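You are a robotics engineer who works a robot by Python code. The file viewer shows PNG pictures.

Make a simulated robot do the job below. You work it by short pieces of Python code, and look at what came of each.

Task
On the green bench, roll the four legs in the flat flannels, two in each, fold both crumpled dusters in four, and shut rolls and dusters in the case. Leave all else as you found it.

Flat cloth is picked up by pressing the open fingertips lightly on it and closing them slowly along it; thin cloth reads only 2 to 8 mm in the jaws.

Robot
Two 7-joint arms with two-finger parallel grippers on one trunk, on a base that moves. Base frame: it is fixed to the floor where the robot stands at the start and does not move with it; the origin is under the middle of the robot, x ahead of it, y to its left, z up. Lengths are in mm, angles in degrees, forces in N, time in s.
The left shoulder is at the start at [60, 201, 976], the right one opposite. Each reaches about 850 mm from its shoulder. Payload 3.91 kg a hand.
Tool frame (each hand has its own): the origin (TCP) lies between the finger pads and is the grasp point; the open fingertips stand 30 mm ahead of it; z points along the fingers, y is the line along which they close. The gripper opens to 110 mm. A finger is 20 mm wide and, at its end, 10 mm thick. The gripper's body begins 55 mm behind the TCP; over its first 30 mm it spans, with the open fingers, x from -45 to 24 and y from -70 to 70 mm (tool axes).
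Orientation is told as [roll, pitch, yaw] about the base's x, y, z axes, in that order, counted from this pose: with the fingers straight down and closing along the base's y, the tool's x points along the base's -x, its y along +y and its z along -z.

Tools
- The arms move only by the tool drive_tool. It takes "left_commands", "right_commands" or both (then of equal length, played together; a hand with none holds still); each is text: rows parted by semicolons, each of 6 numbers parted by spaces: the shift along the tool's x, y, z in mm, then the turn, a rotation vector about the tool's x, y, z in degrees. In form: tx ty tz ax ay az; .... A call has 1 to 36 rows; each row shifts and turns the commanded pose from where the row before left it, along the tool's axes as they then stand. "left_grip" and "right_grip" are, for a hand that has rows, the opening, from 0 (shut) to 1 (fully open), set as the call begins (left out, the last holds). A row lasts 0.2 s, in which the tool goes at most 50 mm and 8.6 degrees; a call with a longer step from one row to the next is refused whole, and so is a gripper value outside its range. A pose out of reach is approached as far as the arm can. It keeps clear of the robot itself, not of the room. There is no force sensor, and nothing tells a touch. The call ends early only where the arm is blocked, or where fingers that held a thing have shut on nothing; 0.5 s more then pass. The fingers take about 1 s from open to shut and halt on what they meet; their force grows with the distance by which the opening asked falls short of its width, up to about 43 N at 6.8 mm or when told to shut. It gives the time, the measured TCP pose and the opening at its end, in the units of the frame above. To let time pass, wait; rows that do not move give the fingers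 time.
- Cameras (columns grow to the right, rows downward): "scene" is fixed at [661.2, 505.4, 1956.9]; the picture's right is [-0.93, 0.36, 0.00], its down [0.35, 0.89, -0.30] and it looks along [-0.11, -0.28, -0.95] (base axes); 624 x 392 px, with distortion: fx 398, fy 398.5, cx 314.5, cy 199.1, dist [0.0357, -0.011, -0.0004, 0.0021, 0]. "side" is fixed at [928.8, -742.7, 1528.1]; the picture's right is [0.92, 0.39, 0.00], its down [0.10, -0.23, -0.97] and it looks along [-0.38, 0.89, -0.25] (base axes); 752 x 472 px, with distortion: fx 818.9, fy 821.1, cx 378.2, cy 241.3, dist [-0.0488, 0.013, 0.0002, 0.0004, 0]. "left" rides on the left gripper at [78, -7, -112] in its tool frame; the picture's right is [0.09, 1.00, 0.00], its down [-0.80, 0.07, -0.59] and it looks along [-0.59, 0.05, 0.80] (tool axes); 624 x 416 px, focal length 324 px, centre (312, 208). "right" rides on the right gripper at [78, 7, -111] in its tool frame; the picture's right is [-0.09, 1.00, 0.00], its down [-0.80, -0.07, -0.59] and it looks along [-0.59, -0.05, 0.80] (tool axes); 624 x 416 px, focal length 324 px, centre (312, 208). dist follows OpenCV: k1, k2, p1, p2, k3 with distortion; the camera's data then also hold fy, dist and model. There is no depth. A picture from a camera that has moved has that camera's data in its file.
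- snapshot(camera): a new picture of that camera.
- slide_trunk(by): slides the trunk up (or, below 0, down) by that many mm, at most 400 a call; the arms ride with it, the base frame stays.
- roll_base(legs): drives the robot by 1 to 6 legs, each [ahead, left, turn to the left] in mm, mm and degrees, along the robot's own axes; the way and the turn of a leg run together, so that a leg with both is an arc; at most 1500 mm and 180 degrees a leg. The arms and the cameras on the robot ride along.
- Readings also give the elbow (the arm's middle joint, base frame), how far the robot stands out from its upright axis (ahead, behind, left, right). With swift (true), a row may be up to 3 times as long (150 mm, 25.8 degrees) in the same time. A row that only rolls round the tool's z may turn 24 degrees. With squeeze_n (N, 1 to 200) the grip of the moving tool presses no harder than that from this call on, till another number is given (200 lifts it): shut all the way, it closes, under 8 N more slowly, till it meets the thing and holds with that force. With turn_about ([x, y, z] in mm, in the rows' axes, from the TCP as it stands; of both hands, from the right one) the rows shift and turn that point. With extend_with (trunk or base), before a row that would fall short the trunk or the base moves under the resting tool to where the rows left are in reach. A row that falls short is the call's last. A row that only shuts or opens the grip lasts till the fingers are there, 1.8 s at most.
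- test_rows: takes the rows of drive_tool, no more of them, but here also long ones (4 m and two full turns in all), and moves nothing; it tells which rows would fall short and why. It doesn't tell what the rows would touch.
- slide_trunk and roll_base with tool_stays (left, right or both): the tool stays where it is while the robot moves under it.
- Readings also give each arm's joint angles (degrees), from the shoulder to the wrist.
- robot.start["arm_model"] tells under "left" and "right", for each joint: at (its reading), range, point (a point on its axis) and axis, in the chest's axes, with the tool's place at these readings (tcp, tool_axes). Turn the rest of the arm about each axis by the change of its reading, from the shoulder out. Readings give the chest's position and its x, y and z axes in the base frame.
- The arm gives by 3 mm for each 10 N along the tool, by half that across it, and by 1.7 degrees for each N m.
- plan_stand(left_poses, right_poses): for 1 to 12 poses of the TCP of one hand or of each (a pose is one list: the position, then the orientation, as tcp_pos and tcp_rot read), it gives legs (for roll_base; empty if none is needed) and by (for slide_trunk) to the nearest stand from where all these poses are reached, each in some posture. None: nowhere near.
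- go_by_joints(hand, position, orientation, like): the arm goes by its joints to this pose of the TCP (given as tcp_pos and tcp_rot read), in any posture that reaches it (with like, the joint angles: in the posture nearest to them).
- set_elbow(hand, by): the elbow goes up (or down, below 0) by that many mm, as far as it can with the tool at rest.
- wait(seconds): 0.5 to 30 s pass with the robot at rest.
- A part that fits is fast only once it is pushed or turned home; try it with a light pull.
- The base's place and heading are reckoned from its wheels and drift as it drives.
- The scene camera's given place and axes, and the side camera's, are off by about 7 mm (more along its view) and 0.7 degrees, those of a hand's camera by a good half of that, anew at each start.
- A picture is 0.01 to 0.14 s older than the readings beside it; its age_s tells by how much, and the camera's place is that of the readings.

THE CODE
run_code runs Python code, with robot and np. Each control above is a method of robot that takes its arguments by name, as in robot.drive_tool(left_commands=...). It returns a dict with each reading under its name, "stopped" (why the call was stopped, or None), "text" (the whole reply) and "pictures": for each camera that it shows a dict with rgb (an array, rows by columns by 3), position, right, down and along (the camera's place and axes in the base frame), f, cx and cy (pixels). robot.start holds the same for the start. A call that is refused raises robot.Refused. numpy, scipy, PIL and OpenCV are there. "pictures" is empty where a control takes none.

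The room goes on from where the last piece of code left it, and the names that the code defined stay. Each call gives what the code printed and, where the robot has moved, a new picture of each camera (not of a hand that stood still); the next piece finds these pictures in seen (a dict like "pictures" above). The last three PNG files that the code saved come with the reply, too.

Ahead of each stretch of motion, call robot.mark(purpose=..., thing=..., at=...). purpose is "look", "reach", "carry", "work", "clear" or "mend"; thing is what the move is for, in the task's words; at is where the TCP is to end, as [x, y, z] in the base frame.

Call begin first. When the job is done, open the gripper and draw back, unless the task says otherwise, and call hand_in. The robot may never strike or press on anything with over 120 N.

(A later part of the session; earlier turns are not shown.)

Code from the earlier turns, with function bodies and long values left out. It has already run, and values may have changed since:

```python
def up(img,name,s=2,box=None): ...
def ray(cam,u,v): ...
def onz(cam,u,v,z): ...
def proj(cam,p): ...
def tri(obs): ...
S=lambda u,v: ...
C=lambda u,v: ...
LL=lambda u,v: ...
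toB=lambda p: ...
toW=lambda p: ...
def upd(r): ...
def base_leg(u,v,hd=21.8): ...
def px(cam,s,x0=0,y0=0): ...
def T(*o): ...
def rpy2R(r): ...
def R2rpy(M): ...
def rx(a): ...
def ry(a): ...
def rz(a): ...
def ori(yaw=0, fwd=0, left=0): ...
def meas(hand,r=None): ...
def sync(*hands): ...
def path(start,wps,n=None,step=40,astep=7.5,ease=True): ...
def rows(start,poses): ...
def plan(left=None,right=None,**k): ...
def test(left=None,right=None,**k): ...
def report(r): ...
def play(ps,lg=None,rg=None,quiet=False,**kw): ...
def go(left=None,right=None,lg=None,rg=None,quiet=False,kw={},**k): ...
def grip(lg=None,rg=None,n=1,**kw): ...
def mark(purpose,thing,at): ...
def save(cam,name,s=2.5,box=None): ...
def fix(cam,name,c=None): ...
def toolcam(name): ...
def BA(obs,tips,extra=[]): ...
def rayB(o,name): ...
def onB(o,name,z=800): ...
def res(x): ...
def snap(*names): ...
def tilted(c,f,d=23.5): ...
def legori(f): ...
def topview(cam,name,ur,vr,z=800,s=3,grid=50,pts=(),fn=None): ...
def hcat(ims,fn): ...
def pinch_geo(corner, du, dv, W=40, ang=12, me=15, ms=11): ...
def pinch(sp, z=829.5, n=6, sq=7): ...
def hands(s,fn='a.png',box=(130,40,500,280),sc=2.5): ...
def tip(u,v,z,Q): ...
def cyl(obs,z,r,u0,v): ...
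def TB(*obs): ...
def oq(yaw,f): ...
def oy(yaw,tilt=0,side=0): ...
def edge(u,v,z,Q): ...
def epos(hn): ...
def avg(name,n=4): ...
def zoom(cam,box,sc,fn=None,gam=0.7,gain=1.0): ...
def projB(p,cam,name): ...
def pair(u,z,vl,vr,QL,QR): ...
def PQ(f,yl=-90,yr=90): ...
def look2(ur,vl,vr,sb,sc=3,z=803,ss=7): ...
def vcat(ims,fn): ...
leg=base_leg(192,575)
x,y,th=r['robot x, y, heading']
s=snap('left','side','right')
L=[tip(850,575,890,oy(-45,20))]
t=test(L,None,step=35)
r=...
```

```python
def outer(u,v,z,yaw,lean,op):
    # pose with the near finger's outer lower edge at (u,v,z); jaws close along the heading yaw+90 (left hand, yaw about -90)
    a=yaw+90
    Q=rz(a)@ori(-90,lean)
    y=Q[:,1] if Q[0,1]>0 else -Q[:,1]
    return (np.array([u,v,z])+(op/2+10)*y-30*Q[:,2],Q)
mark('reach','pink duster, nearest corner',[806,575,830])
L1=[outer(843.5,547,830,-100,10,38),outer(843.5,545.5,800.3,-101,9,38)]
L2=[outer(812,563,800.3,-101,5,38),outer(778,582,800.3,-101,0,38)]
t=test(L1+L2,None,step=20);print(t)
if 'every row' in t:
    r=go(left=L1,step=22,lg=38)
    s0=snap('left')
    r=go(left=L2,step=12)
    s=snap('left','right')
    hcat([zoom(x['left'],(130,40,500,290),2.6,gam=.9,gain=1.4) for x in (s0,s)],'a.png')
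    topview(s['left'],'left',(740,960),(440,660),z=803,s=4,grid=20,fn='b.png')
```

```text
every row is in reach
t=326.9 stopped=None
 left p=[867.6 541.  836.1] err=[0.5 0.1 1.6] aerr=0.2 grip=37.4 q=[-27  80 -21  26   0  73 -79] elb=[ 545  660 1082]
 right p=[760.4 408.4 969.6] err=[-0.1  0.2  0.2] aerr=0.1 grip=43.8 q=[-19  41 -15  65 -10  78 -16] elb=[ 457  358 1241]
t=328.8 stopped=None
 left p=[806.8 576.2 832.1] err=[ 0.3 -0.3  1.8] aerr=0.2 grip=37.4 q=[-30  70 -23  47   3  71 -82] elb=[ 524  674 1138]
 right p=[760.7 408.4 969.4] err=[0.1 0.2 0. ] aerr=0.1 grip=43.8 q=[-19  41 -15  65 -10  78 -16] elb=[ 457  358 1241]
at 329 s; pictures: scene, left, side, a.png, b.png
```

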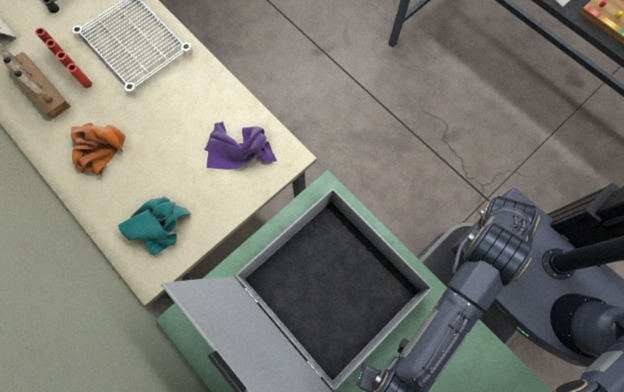

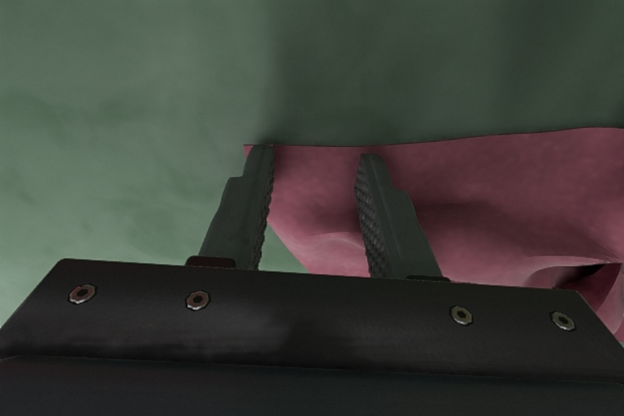

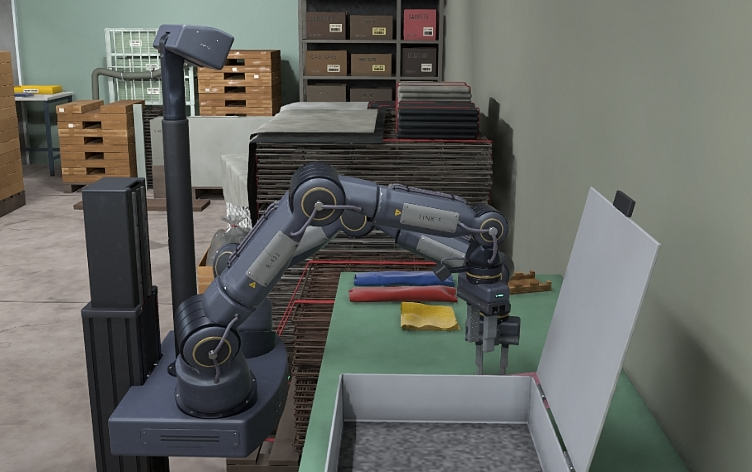

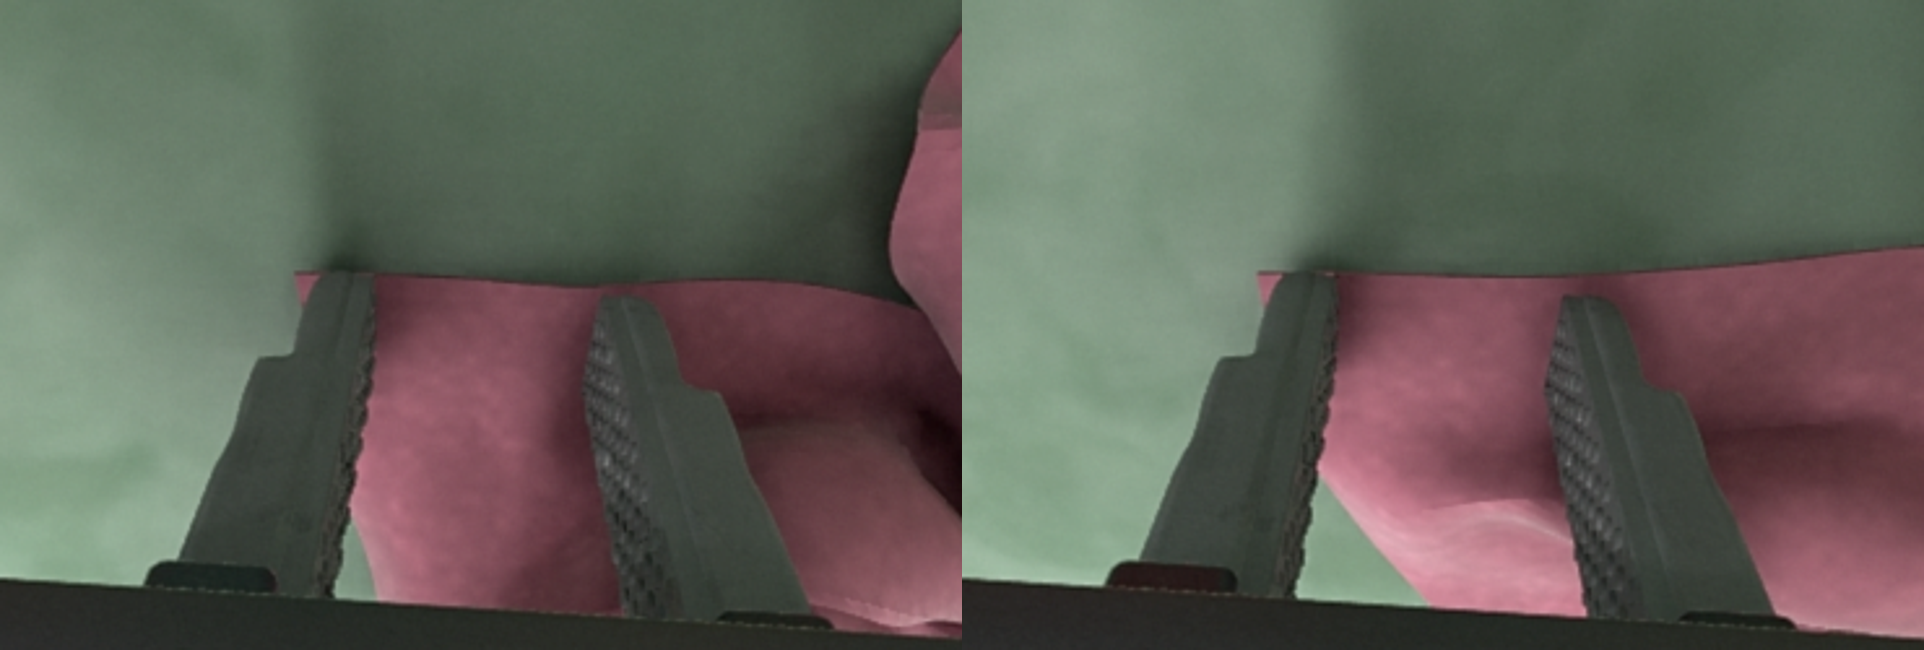

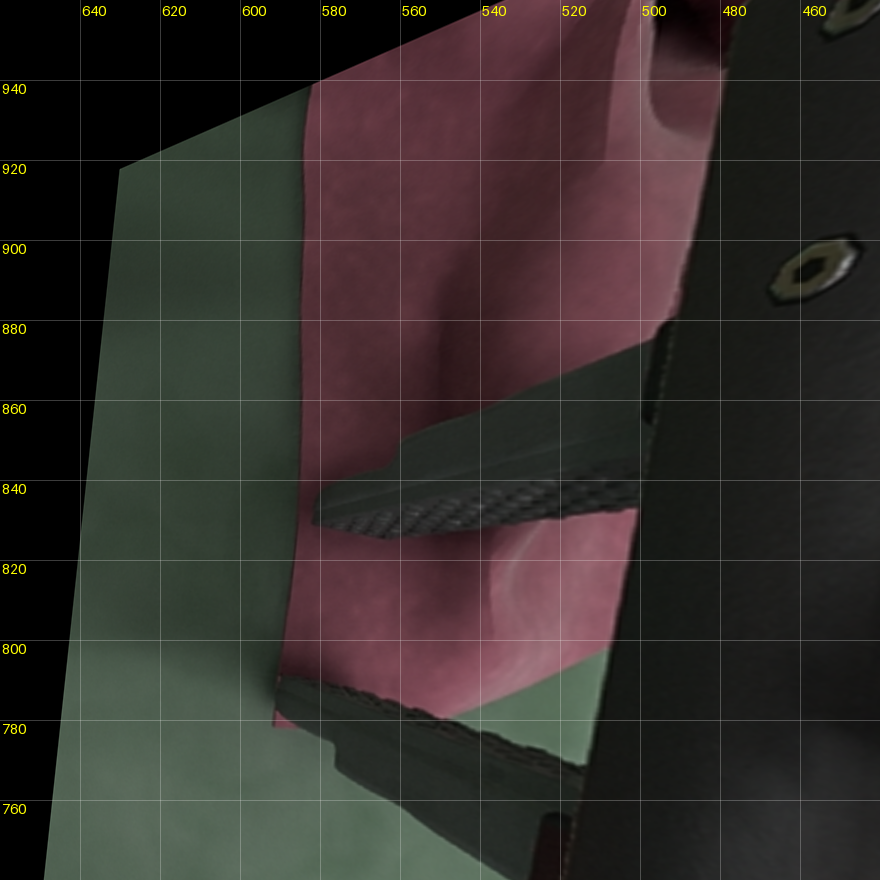

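```python
r=grip(0,None,n=1,squeeze_n=16)
s0=snap('left')
zoom(s0['left'],(130,40,500,290),3,'a.png',gam=.9,gain=1.4)
if r['left_grip_width']>1.2:
    mark('work','pink duster, pull it open',[670,730,845])
    L=[tip(795,588,812,oy(-101)),tip(670,730,815,oy(-110))]
    R=[tip(770,430,935,oy(25,5)),tip(790,480,915,oy(25,10))]
    t=test(L,R,step=22);print(t)
    if 'every row' in t:
        r=go(left=L,right=R,step=22)
        cr=avg('right');cl=avg('left')
        topview(cr,'right',(680,1020),(400,740),z=803,s=3.5,grid=20,fn='b.png')
        zoom(cr,(130,40,624,290),3.5,'c.png',gam=.9,gain=1.3)
```

```text
t=332.3 stopped=None
 left p=[806.9 576.4 832.1] err=[ 0.4 -0.1  1.8] aerr=0.4 grip=2.2 q=[-30  70 -23  47   2  71 -82] elb=[ 524  674 1138]
 right p=[760.6 408.5 969.5] err=[0.  0.3 0.1] aerr=0.1 grip=43.8 q=[-19  41 -15  65 -10  78 -16] elb=[ 457  358 1241]
every row is in reach
t=335.0 stopped=None
 left p=[669.8 730.6 845.1] err=[-0.2  0.6  0.1] aerr=0.3 grip=2.2 q=[-28  40 -26  97  -5  49 -99] elb=[ 437  774 1256]
 right p=[785.  478.7 944.5] err=[-0.3  0.9 -0. ] aerr=0.2 grip=43.8 q=[-23  44 -13  68  -9  64  -9] elb=[ 463  380 1236]
at 335 s; pictures: scene, right, left, side, a.png, b.png, c.png
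```

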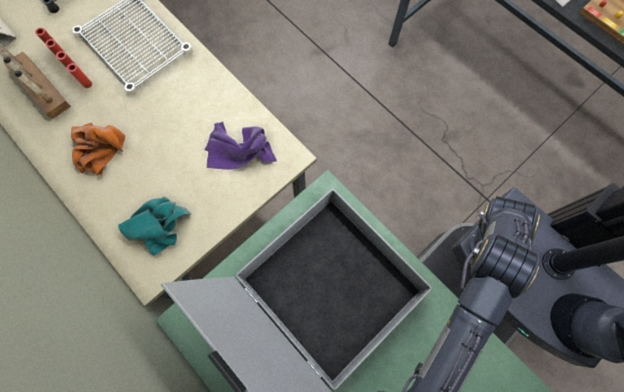

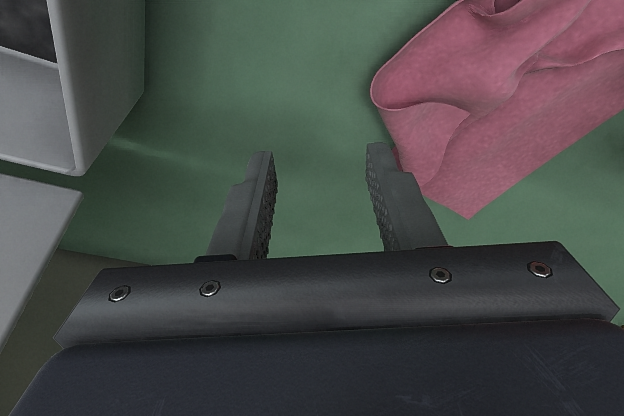

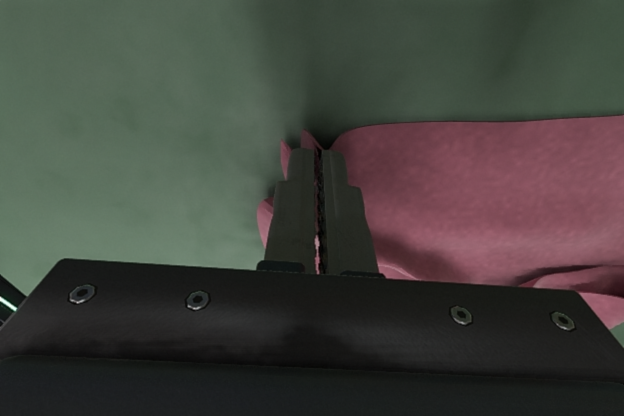

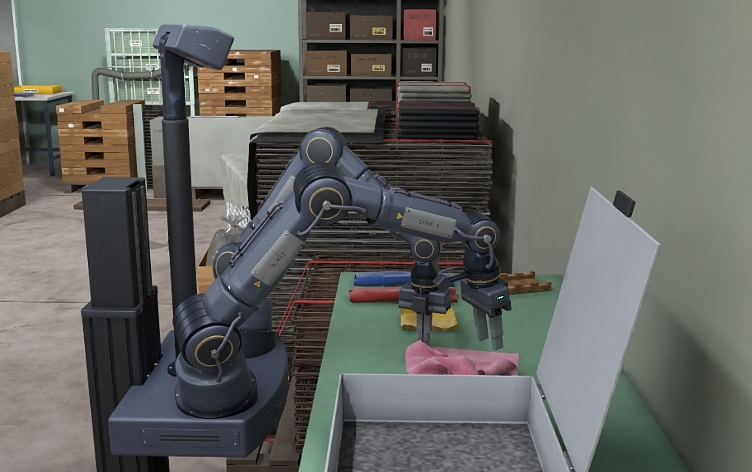

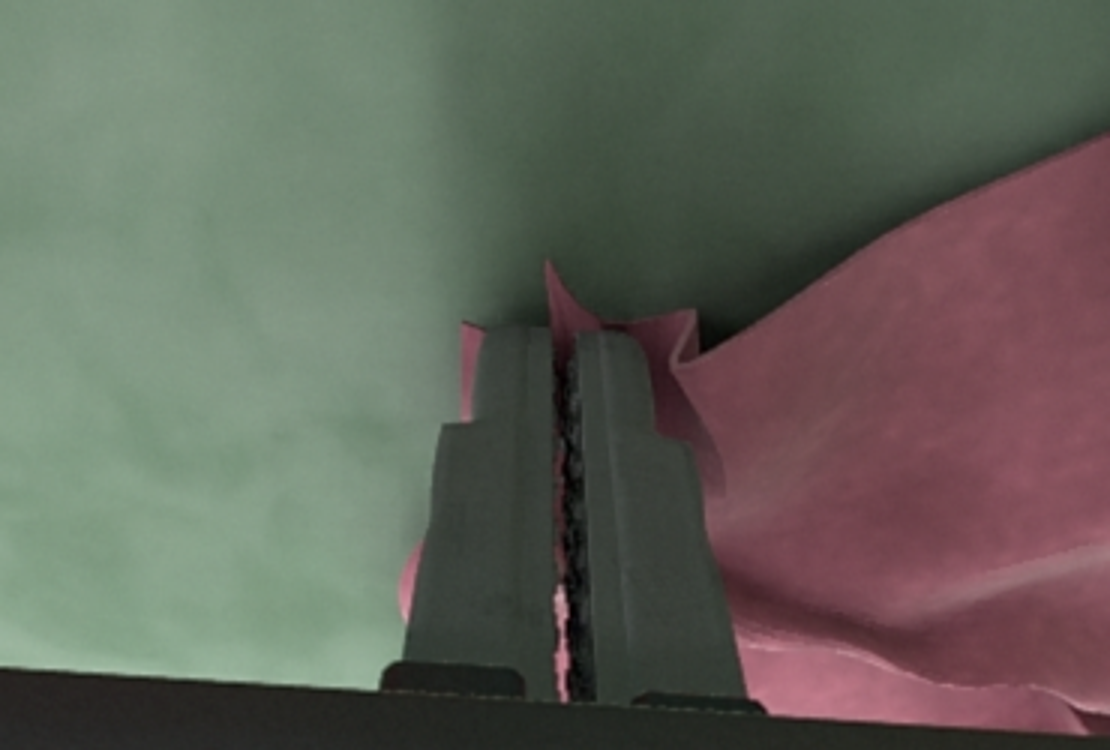

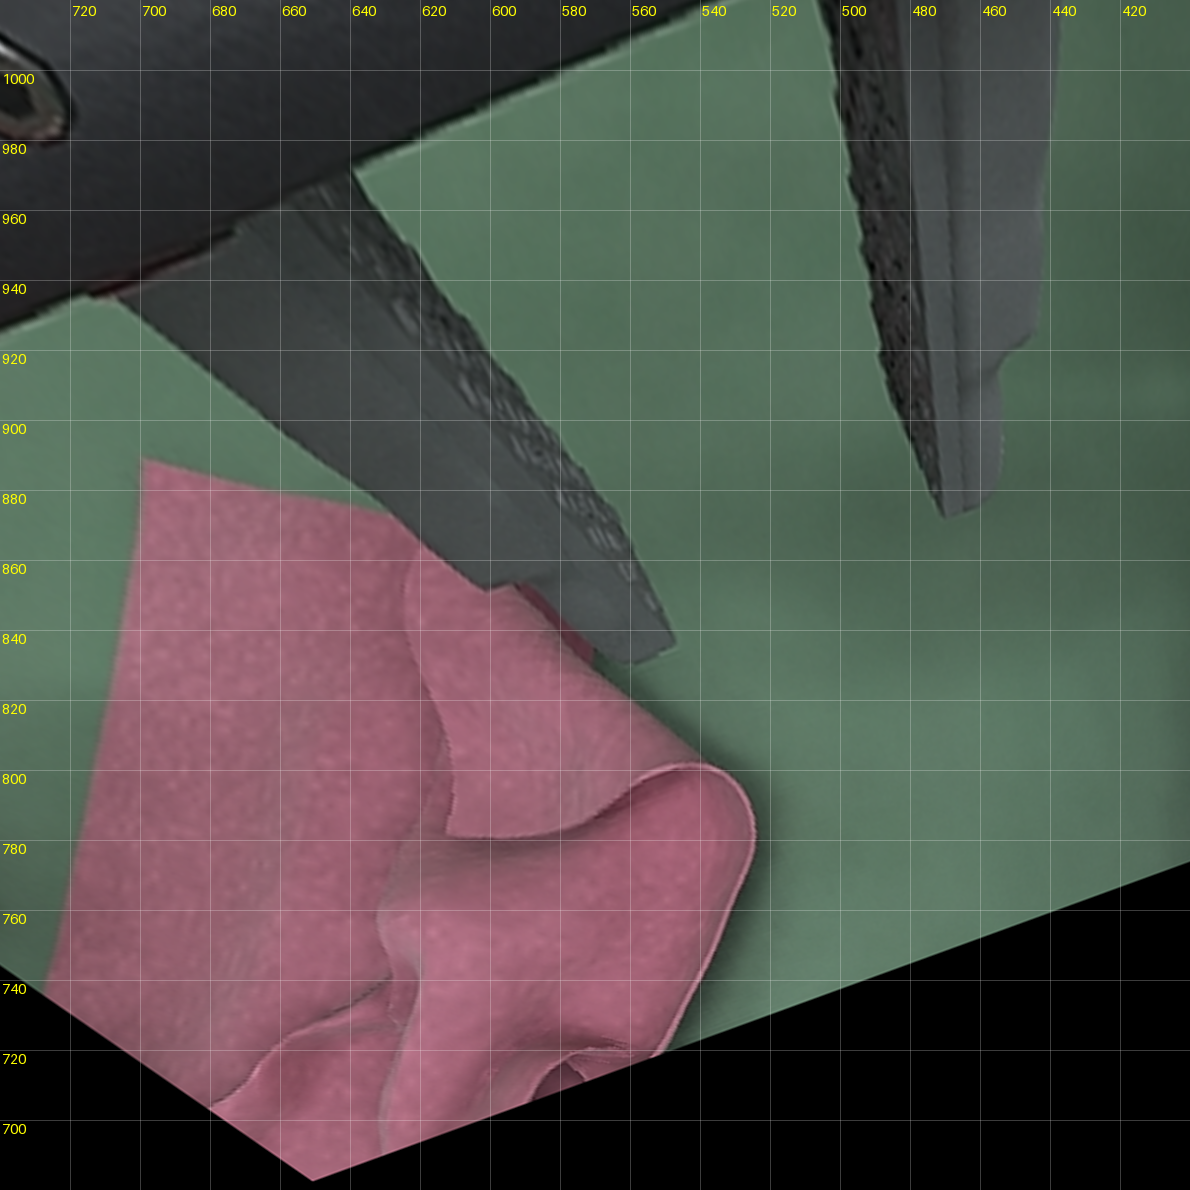

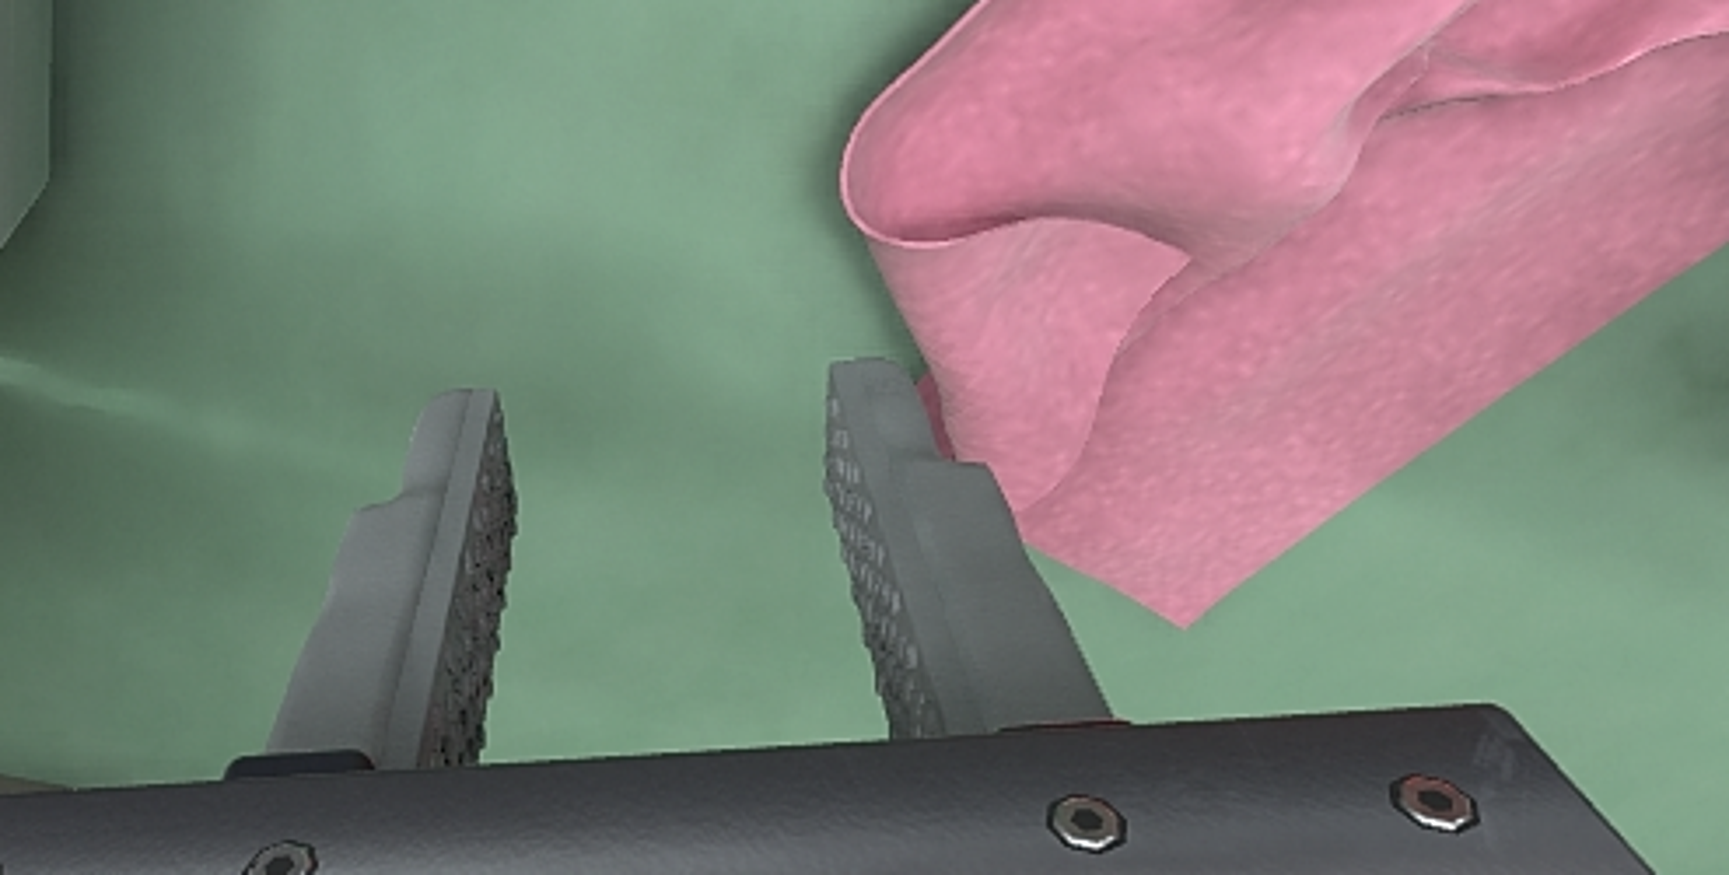

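```python
mark('reach','pink duster, near right corner',[680,550,920])
R=[tip(680,545,890,oy(70,0))]
t=test(None,R,step=30);print(t)
if 'every row' in t:
    r=go(right=R,step=30)
    cr=avg('right');cl=avg('left');sd=avg('side')
    topview(cr,'right',(580,900),(480,760),z=803,s=4,grid=20,fn='a.png')
    zoom(cr,(60,0,560,290),3.5,'b.png',gam=1,gain=1.2)
    zoom(sd,(390,325,530,385),12,'c.png',gam=1,gain=1.2)
```

```text
every row is in reach
t=337.0 stopped=None
 left p=[670.2 731.  844.4] err=[ 0.2  1.  -0.6] aerr=0.2 grip=2.2 q=[-28  40 -26  97  -5  49 -99] elb=[ 437  775 1256]
 right p=[679.8 546.  919.9] err=[-0.2  1.  -0.1] aerr=0.4 grip=43.8 q=[-28  40  -4  84 -18  66 -36] elb=[ 440  387 1254]
at 337 s; pictures: scene, right, side, a.png, b.png, c.png
```

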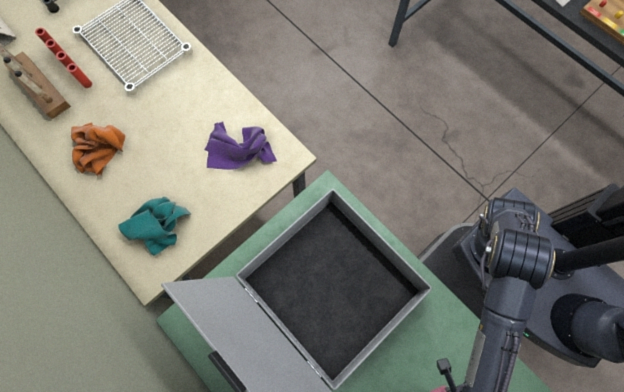

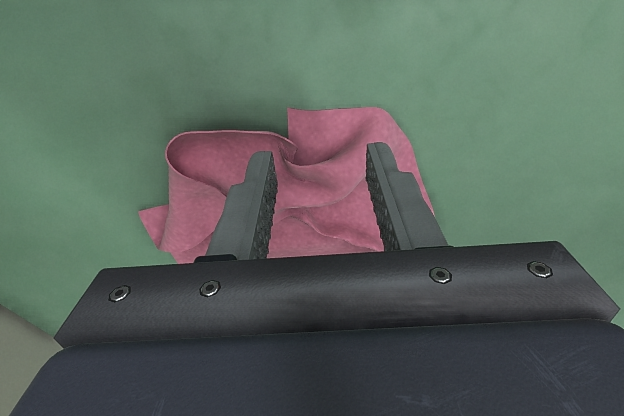

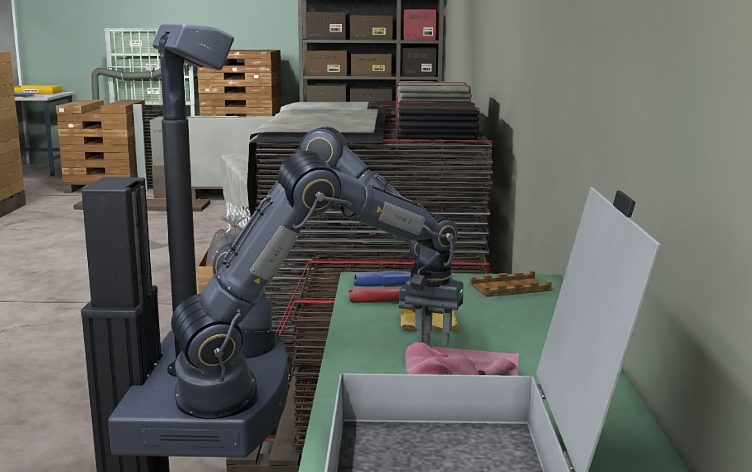

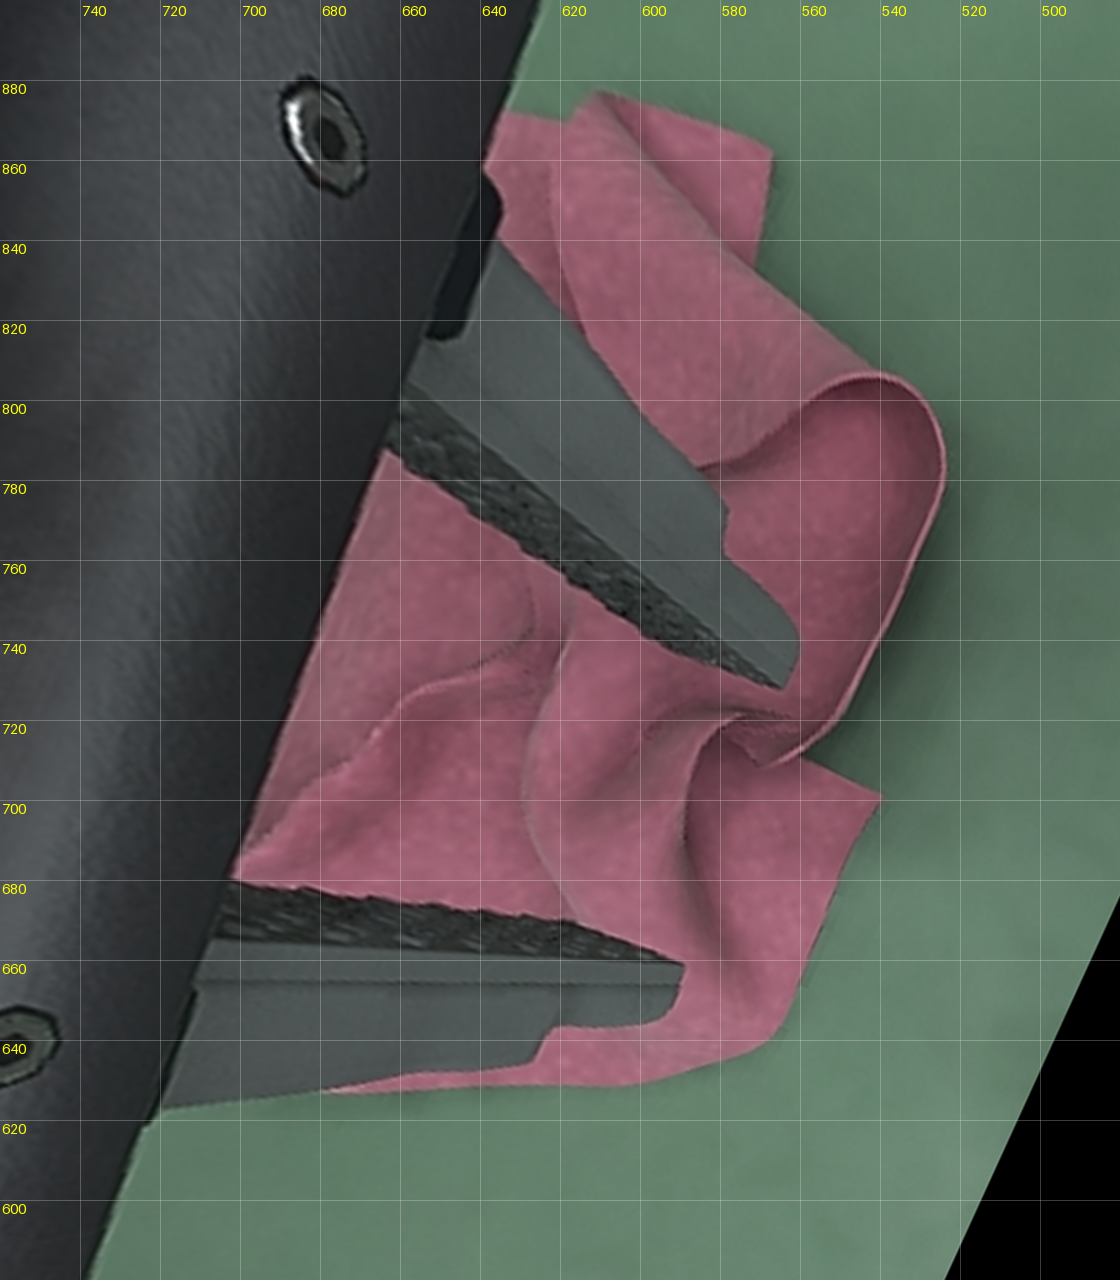

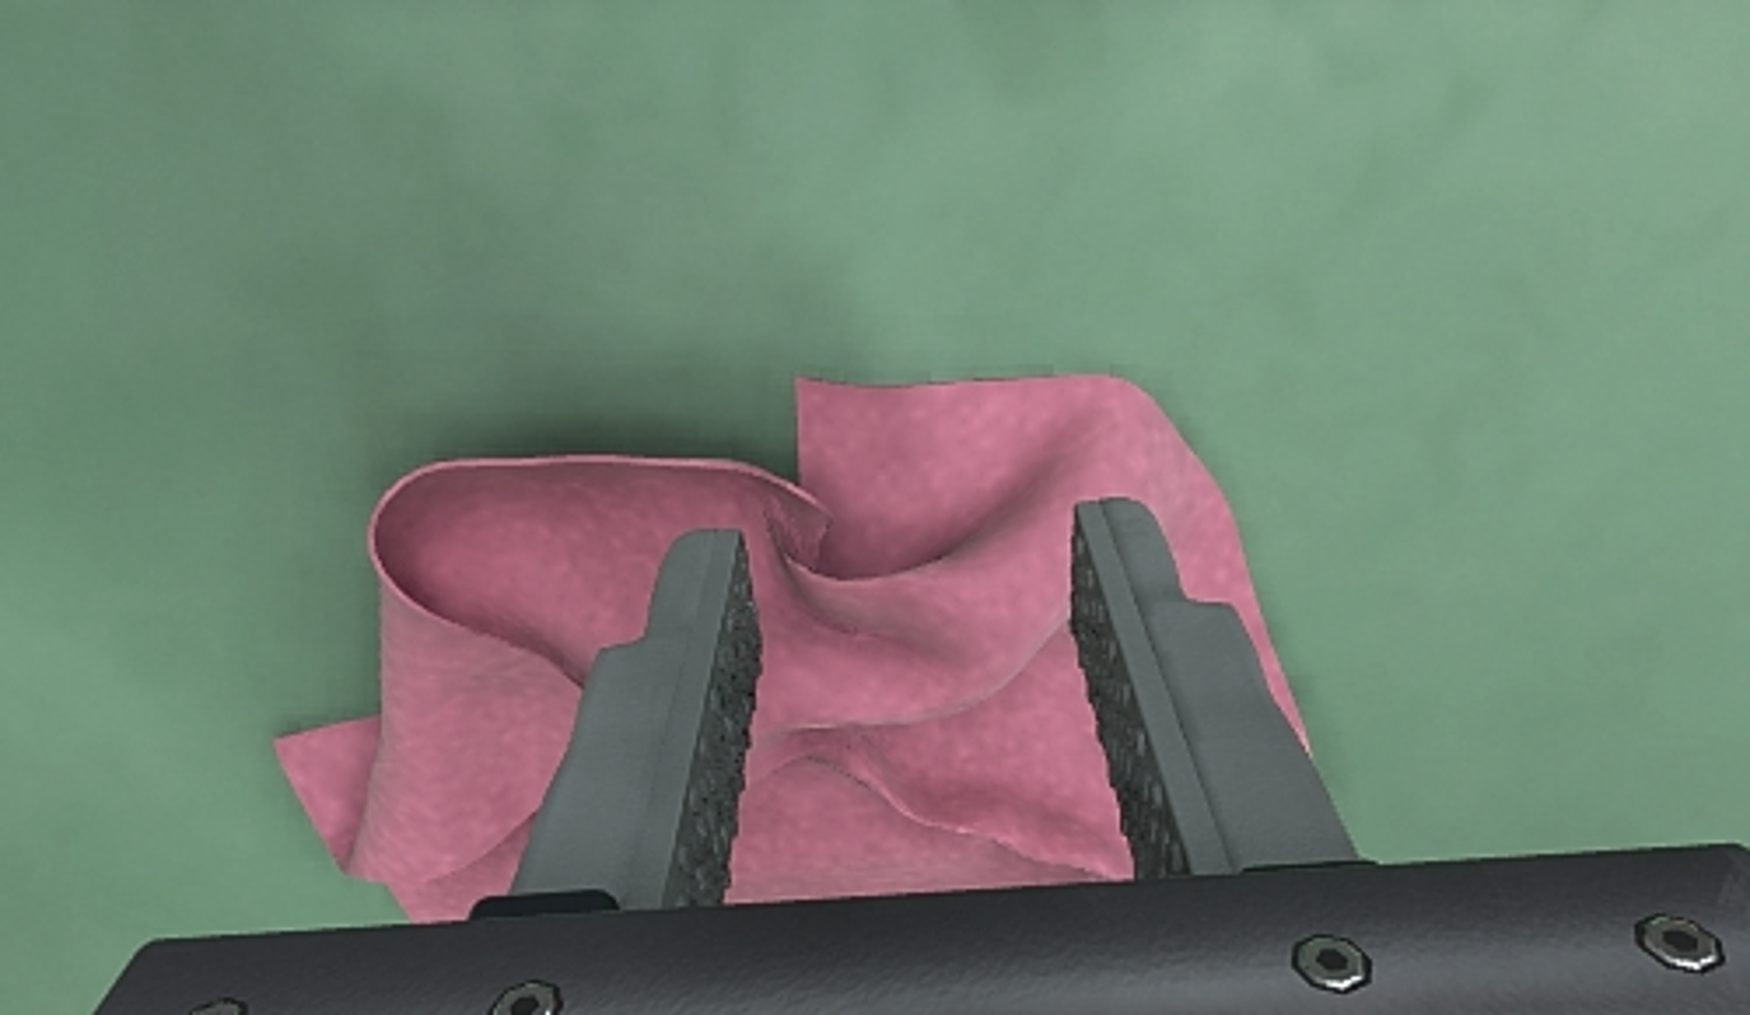

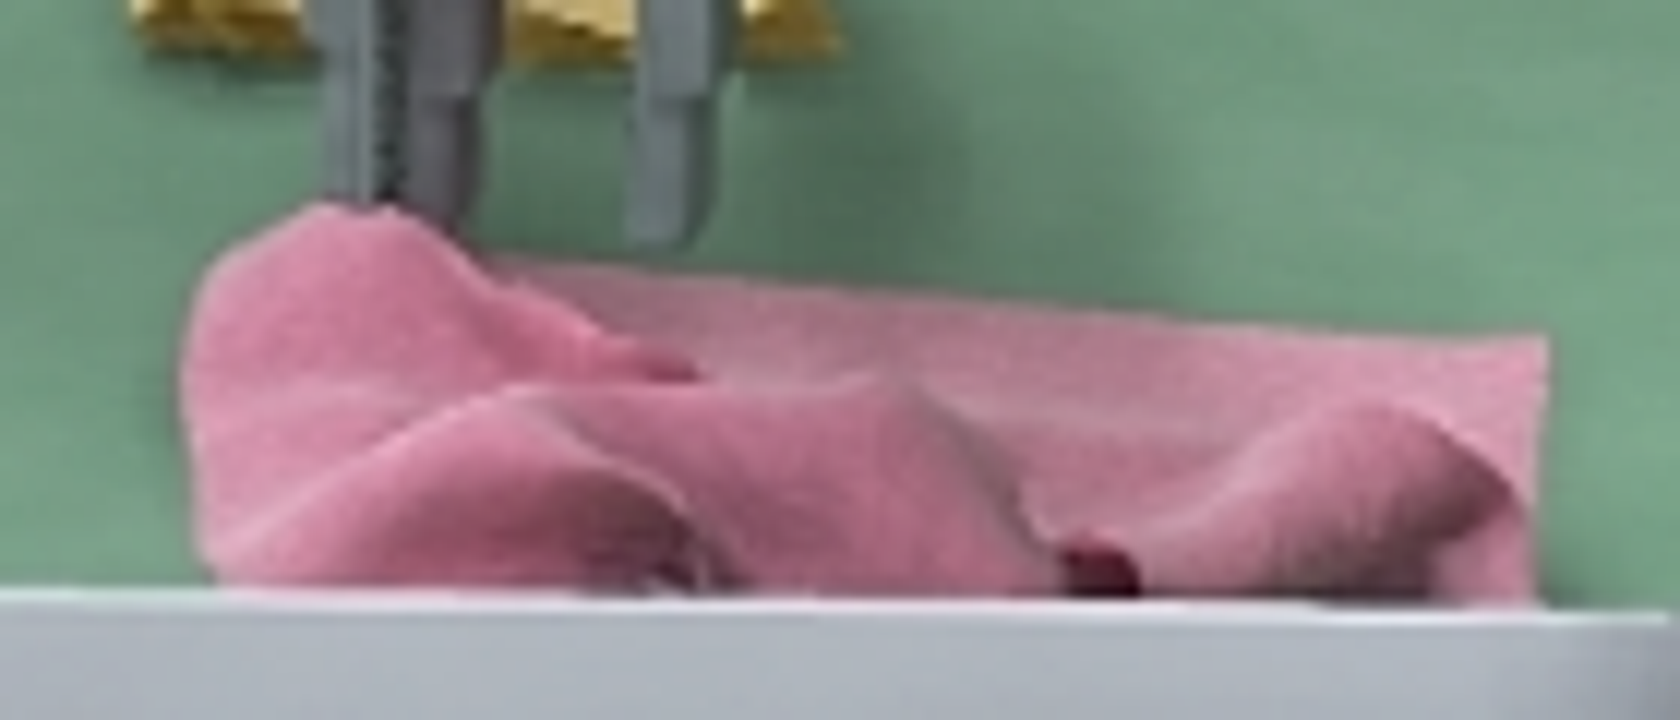

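```python
mark('work','pink duster, near right corner',[655,484,831])
R1=[tip(684,538,840,oy(110)),tip(690,546,812,oy(122)),tip(692,549,800.6,oy(125))]
R2=[tip(672,520,800.6,oy(108)),tip(655,485,800.6,oy(88))]
t=test(None,R1+R2,step=15);print(t)
if 'every row' in t:
    r=go(right=R1,step=18,rg=0,kw=dict(squeeze_n=200))
    s0=snap('right')
    r=go(right=R2,step=12)
    s=snap('left','right')
    hcat([zoom(x['right'],(130,40,500,290),2.6,gam=.9,gain=1.2) for x in (s0,s)],'a.png')
    zoom(s['left'],(130,40,624,290),3,'b.png',gam=.9,gain=1.4)
```

```text
every row is in reach
t=339.2 stopped=None
 left p=[670.  730.8 844.6] err=[ 0.   0.8 -0.4] aerr=0.2 grip=2.2 q=[-28  39 -26  97  -5  49 -99] elb=[ 437  775 1256]
 right p=[692.4 549.7 832.2] err=[0.4 0.7 1.6] aerr=0.2 grip=0.0 q=[-18  50   8  85 -29  57 -84] elb=[ 494  375 1208]
t=341.1 stopped=None
 left p=[670.  730.6 844.5] err=[ 0.   0.6 -0.5] aerr=0.2 grip=2.2 q=[-28  40 -26  97  -5  49 -99] elb=[ 437  775 1256]
 right p=[655.  486.5 832. ] err=[0.  1.5 1.4] aerr=0.1 grip=0.0 q=[-18  40  -2  99 -24  49 -54] elb=[ 456  355 1241]
at 341 s; pictures: scene, right, side, a.png, b.png
```

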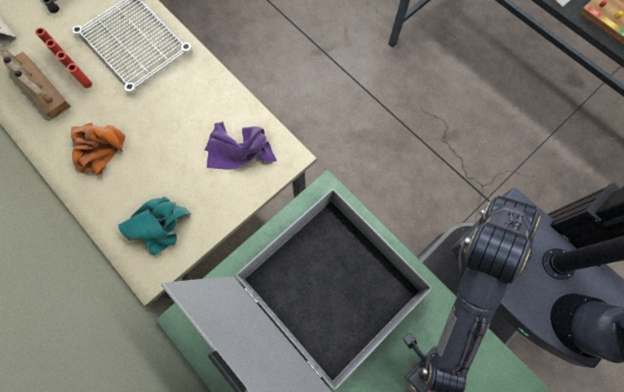

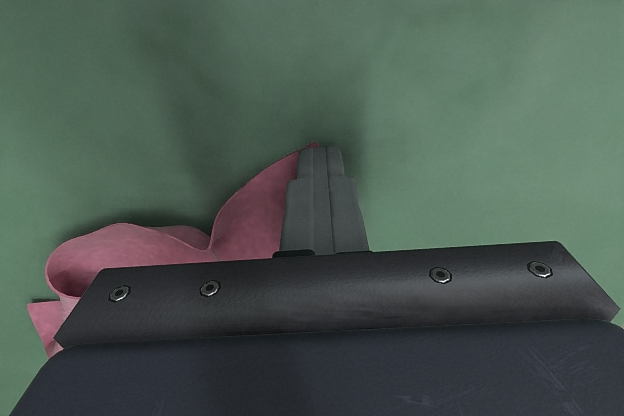

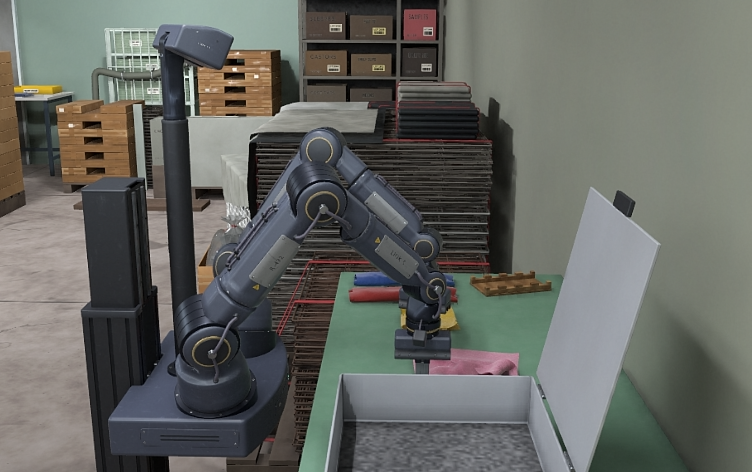

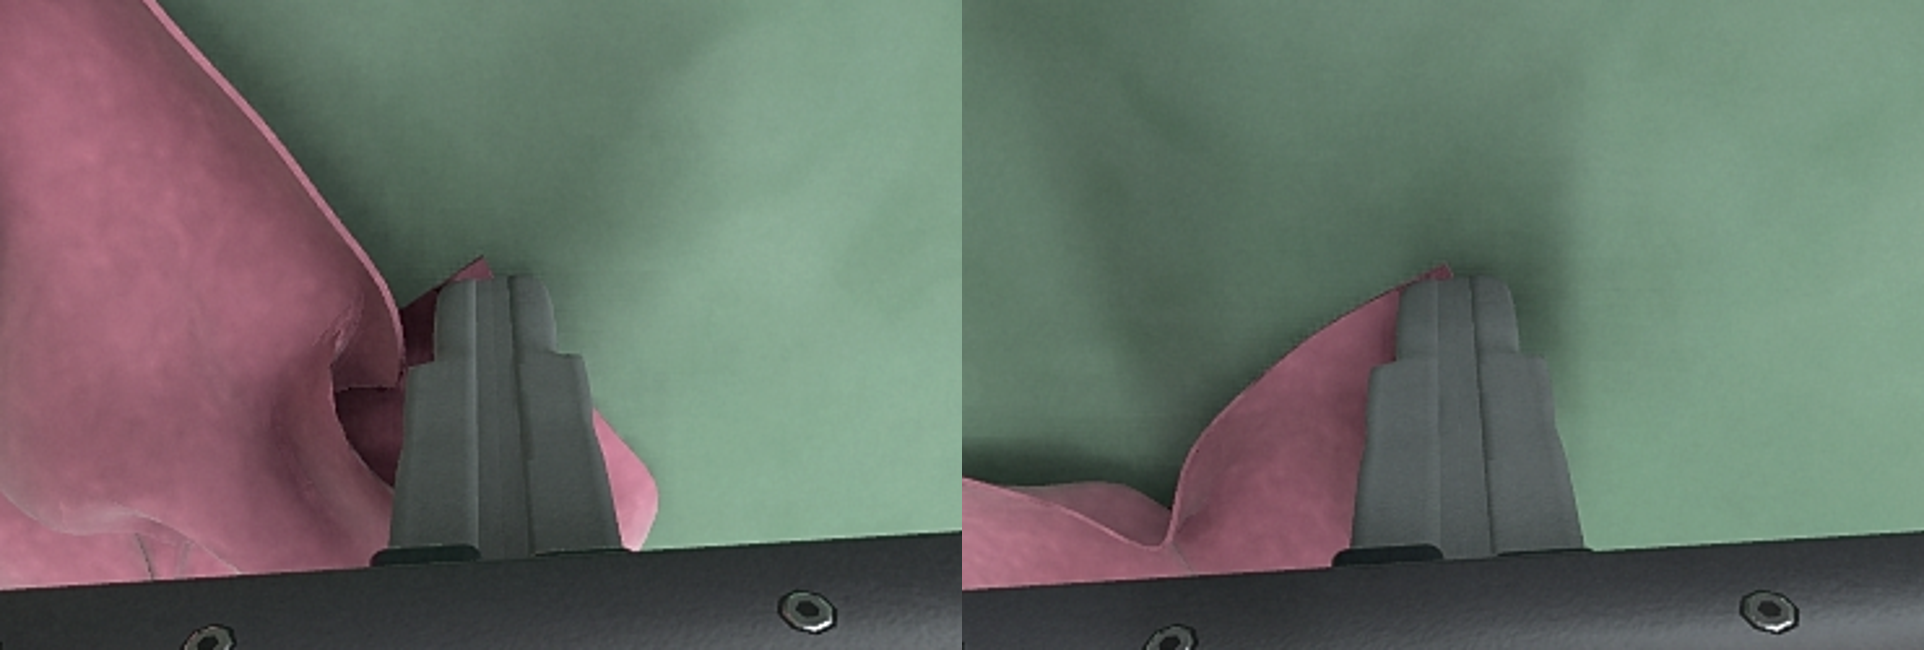

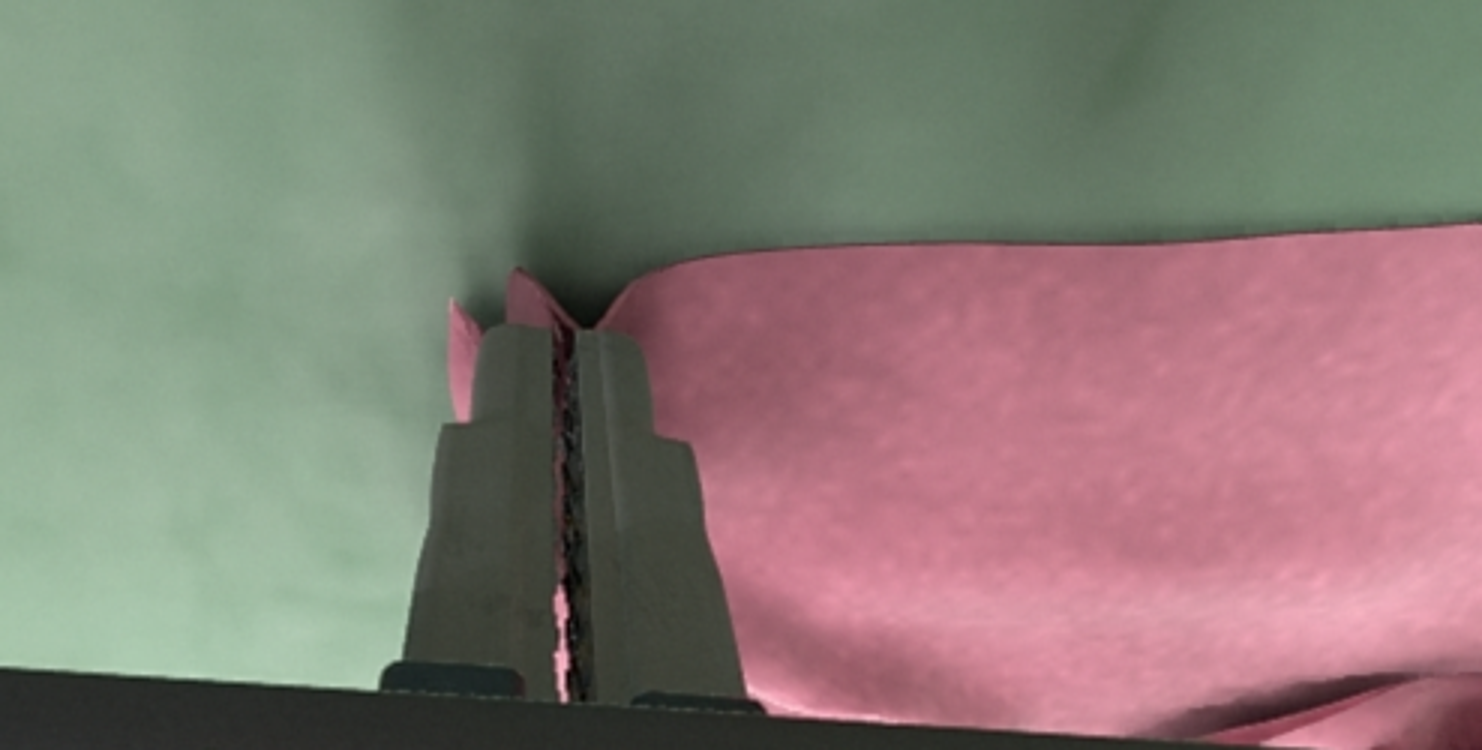

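```python
mark('reach','pink duster, near right corner',[675,500,831])
r=go(right=[tip(655,486,812,oy(88))],n=1,quiet=True)
r=go(right=[tip(672,498,845,oy(105))],rg=38,step=18)
cr=avg('right')
topview(cr,'right',(600,860),(440,660),z=803,s=5,grid=20,fn='a.png')
```

```text
t=343.2 stopped=None
 left p=[670.1 730.8 844.5] err=[ 0.1  0.8 -0.5] aerr=0.2 grip=2.2 q=[-28  40 -26  97  -5  49 -99] elb=[ 437  775 1256]
 right p=[671.8 498.3 875. ] err=[-0.2  0.3  0. ] aerr=0.2 grip=38.1 q=[-17  39   3  92 -25  58 -70] elb=[ 451  347 1245]
at 343 s; pictures: scene, right, side, a.png
```

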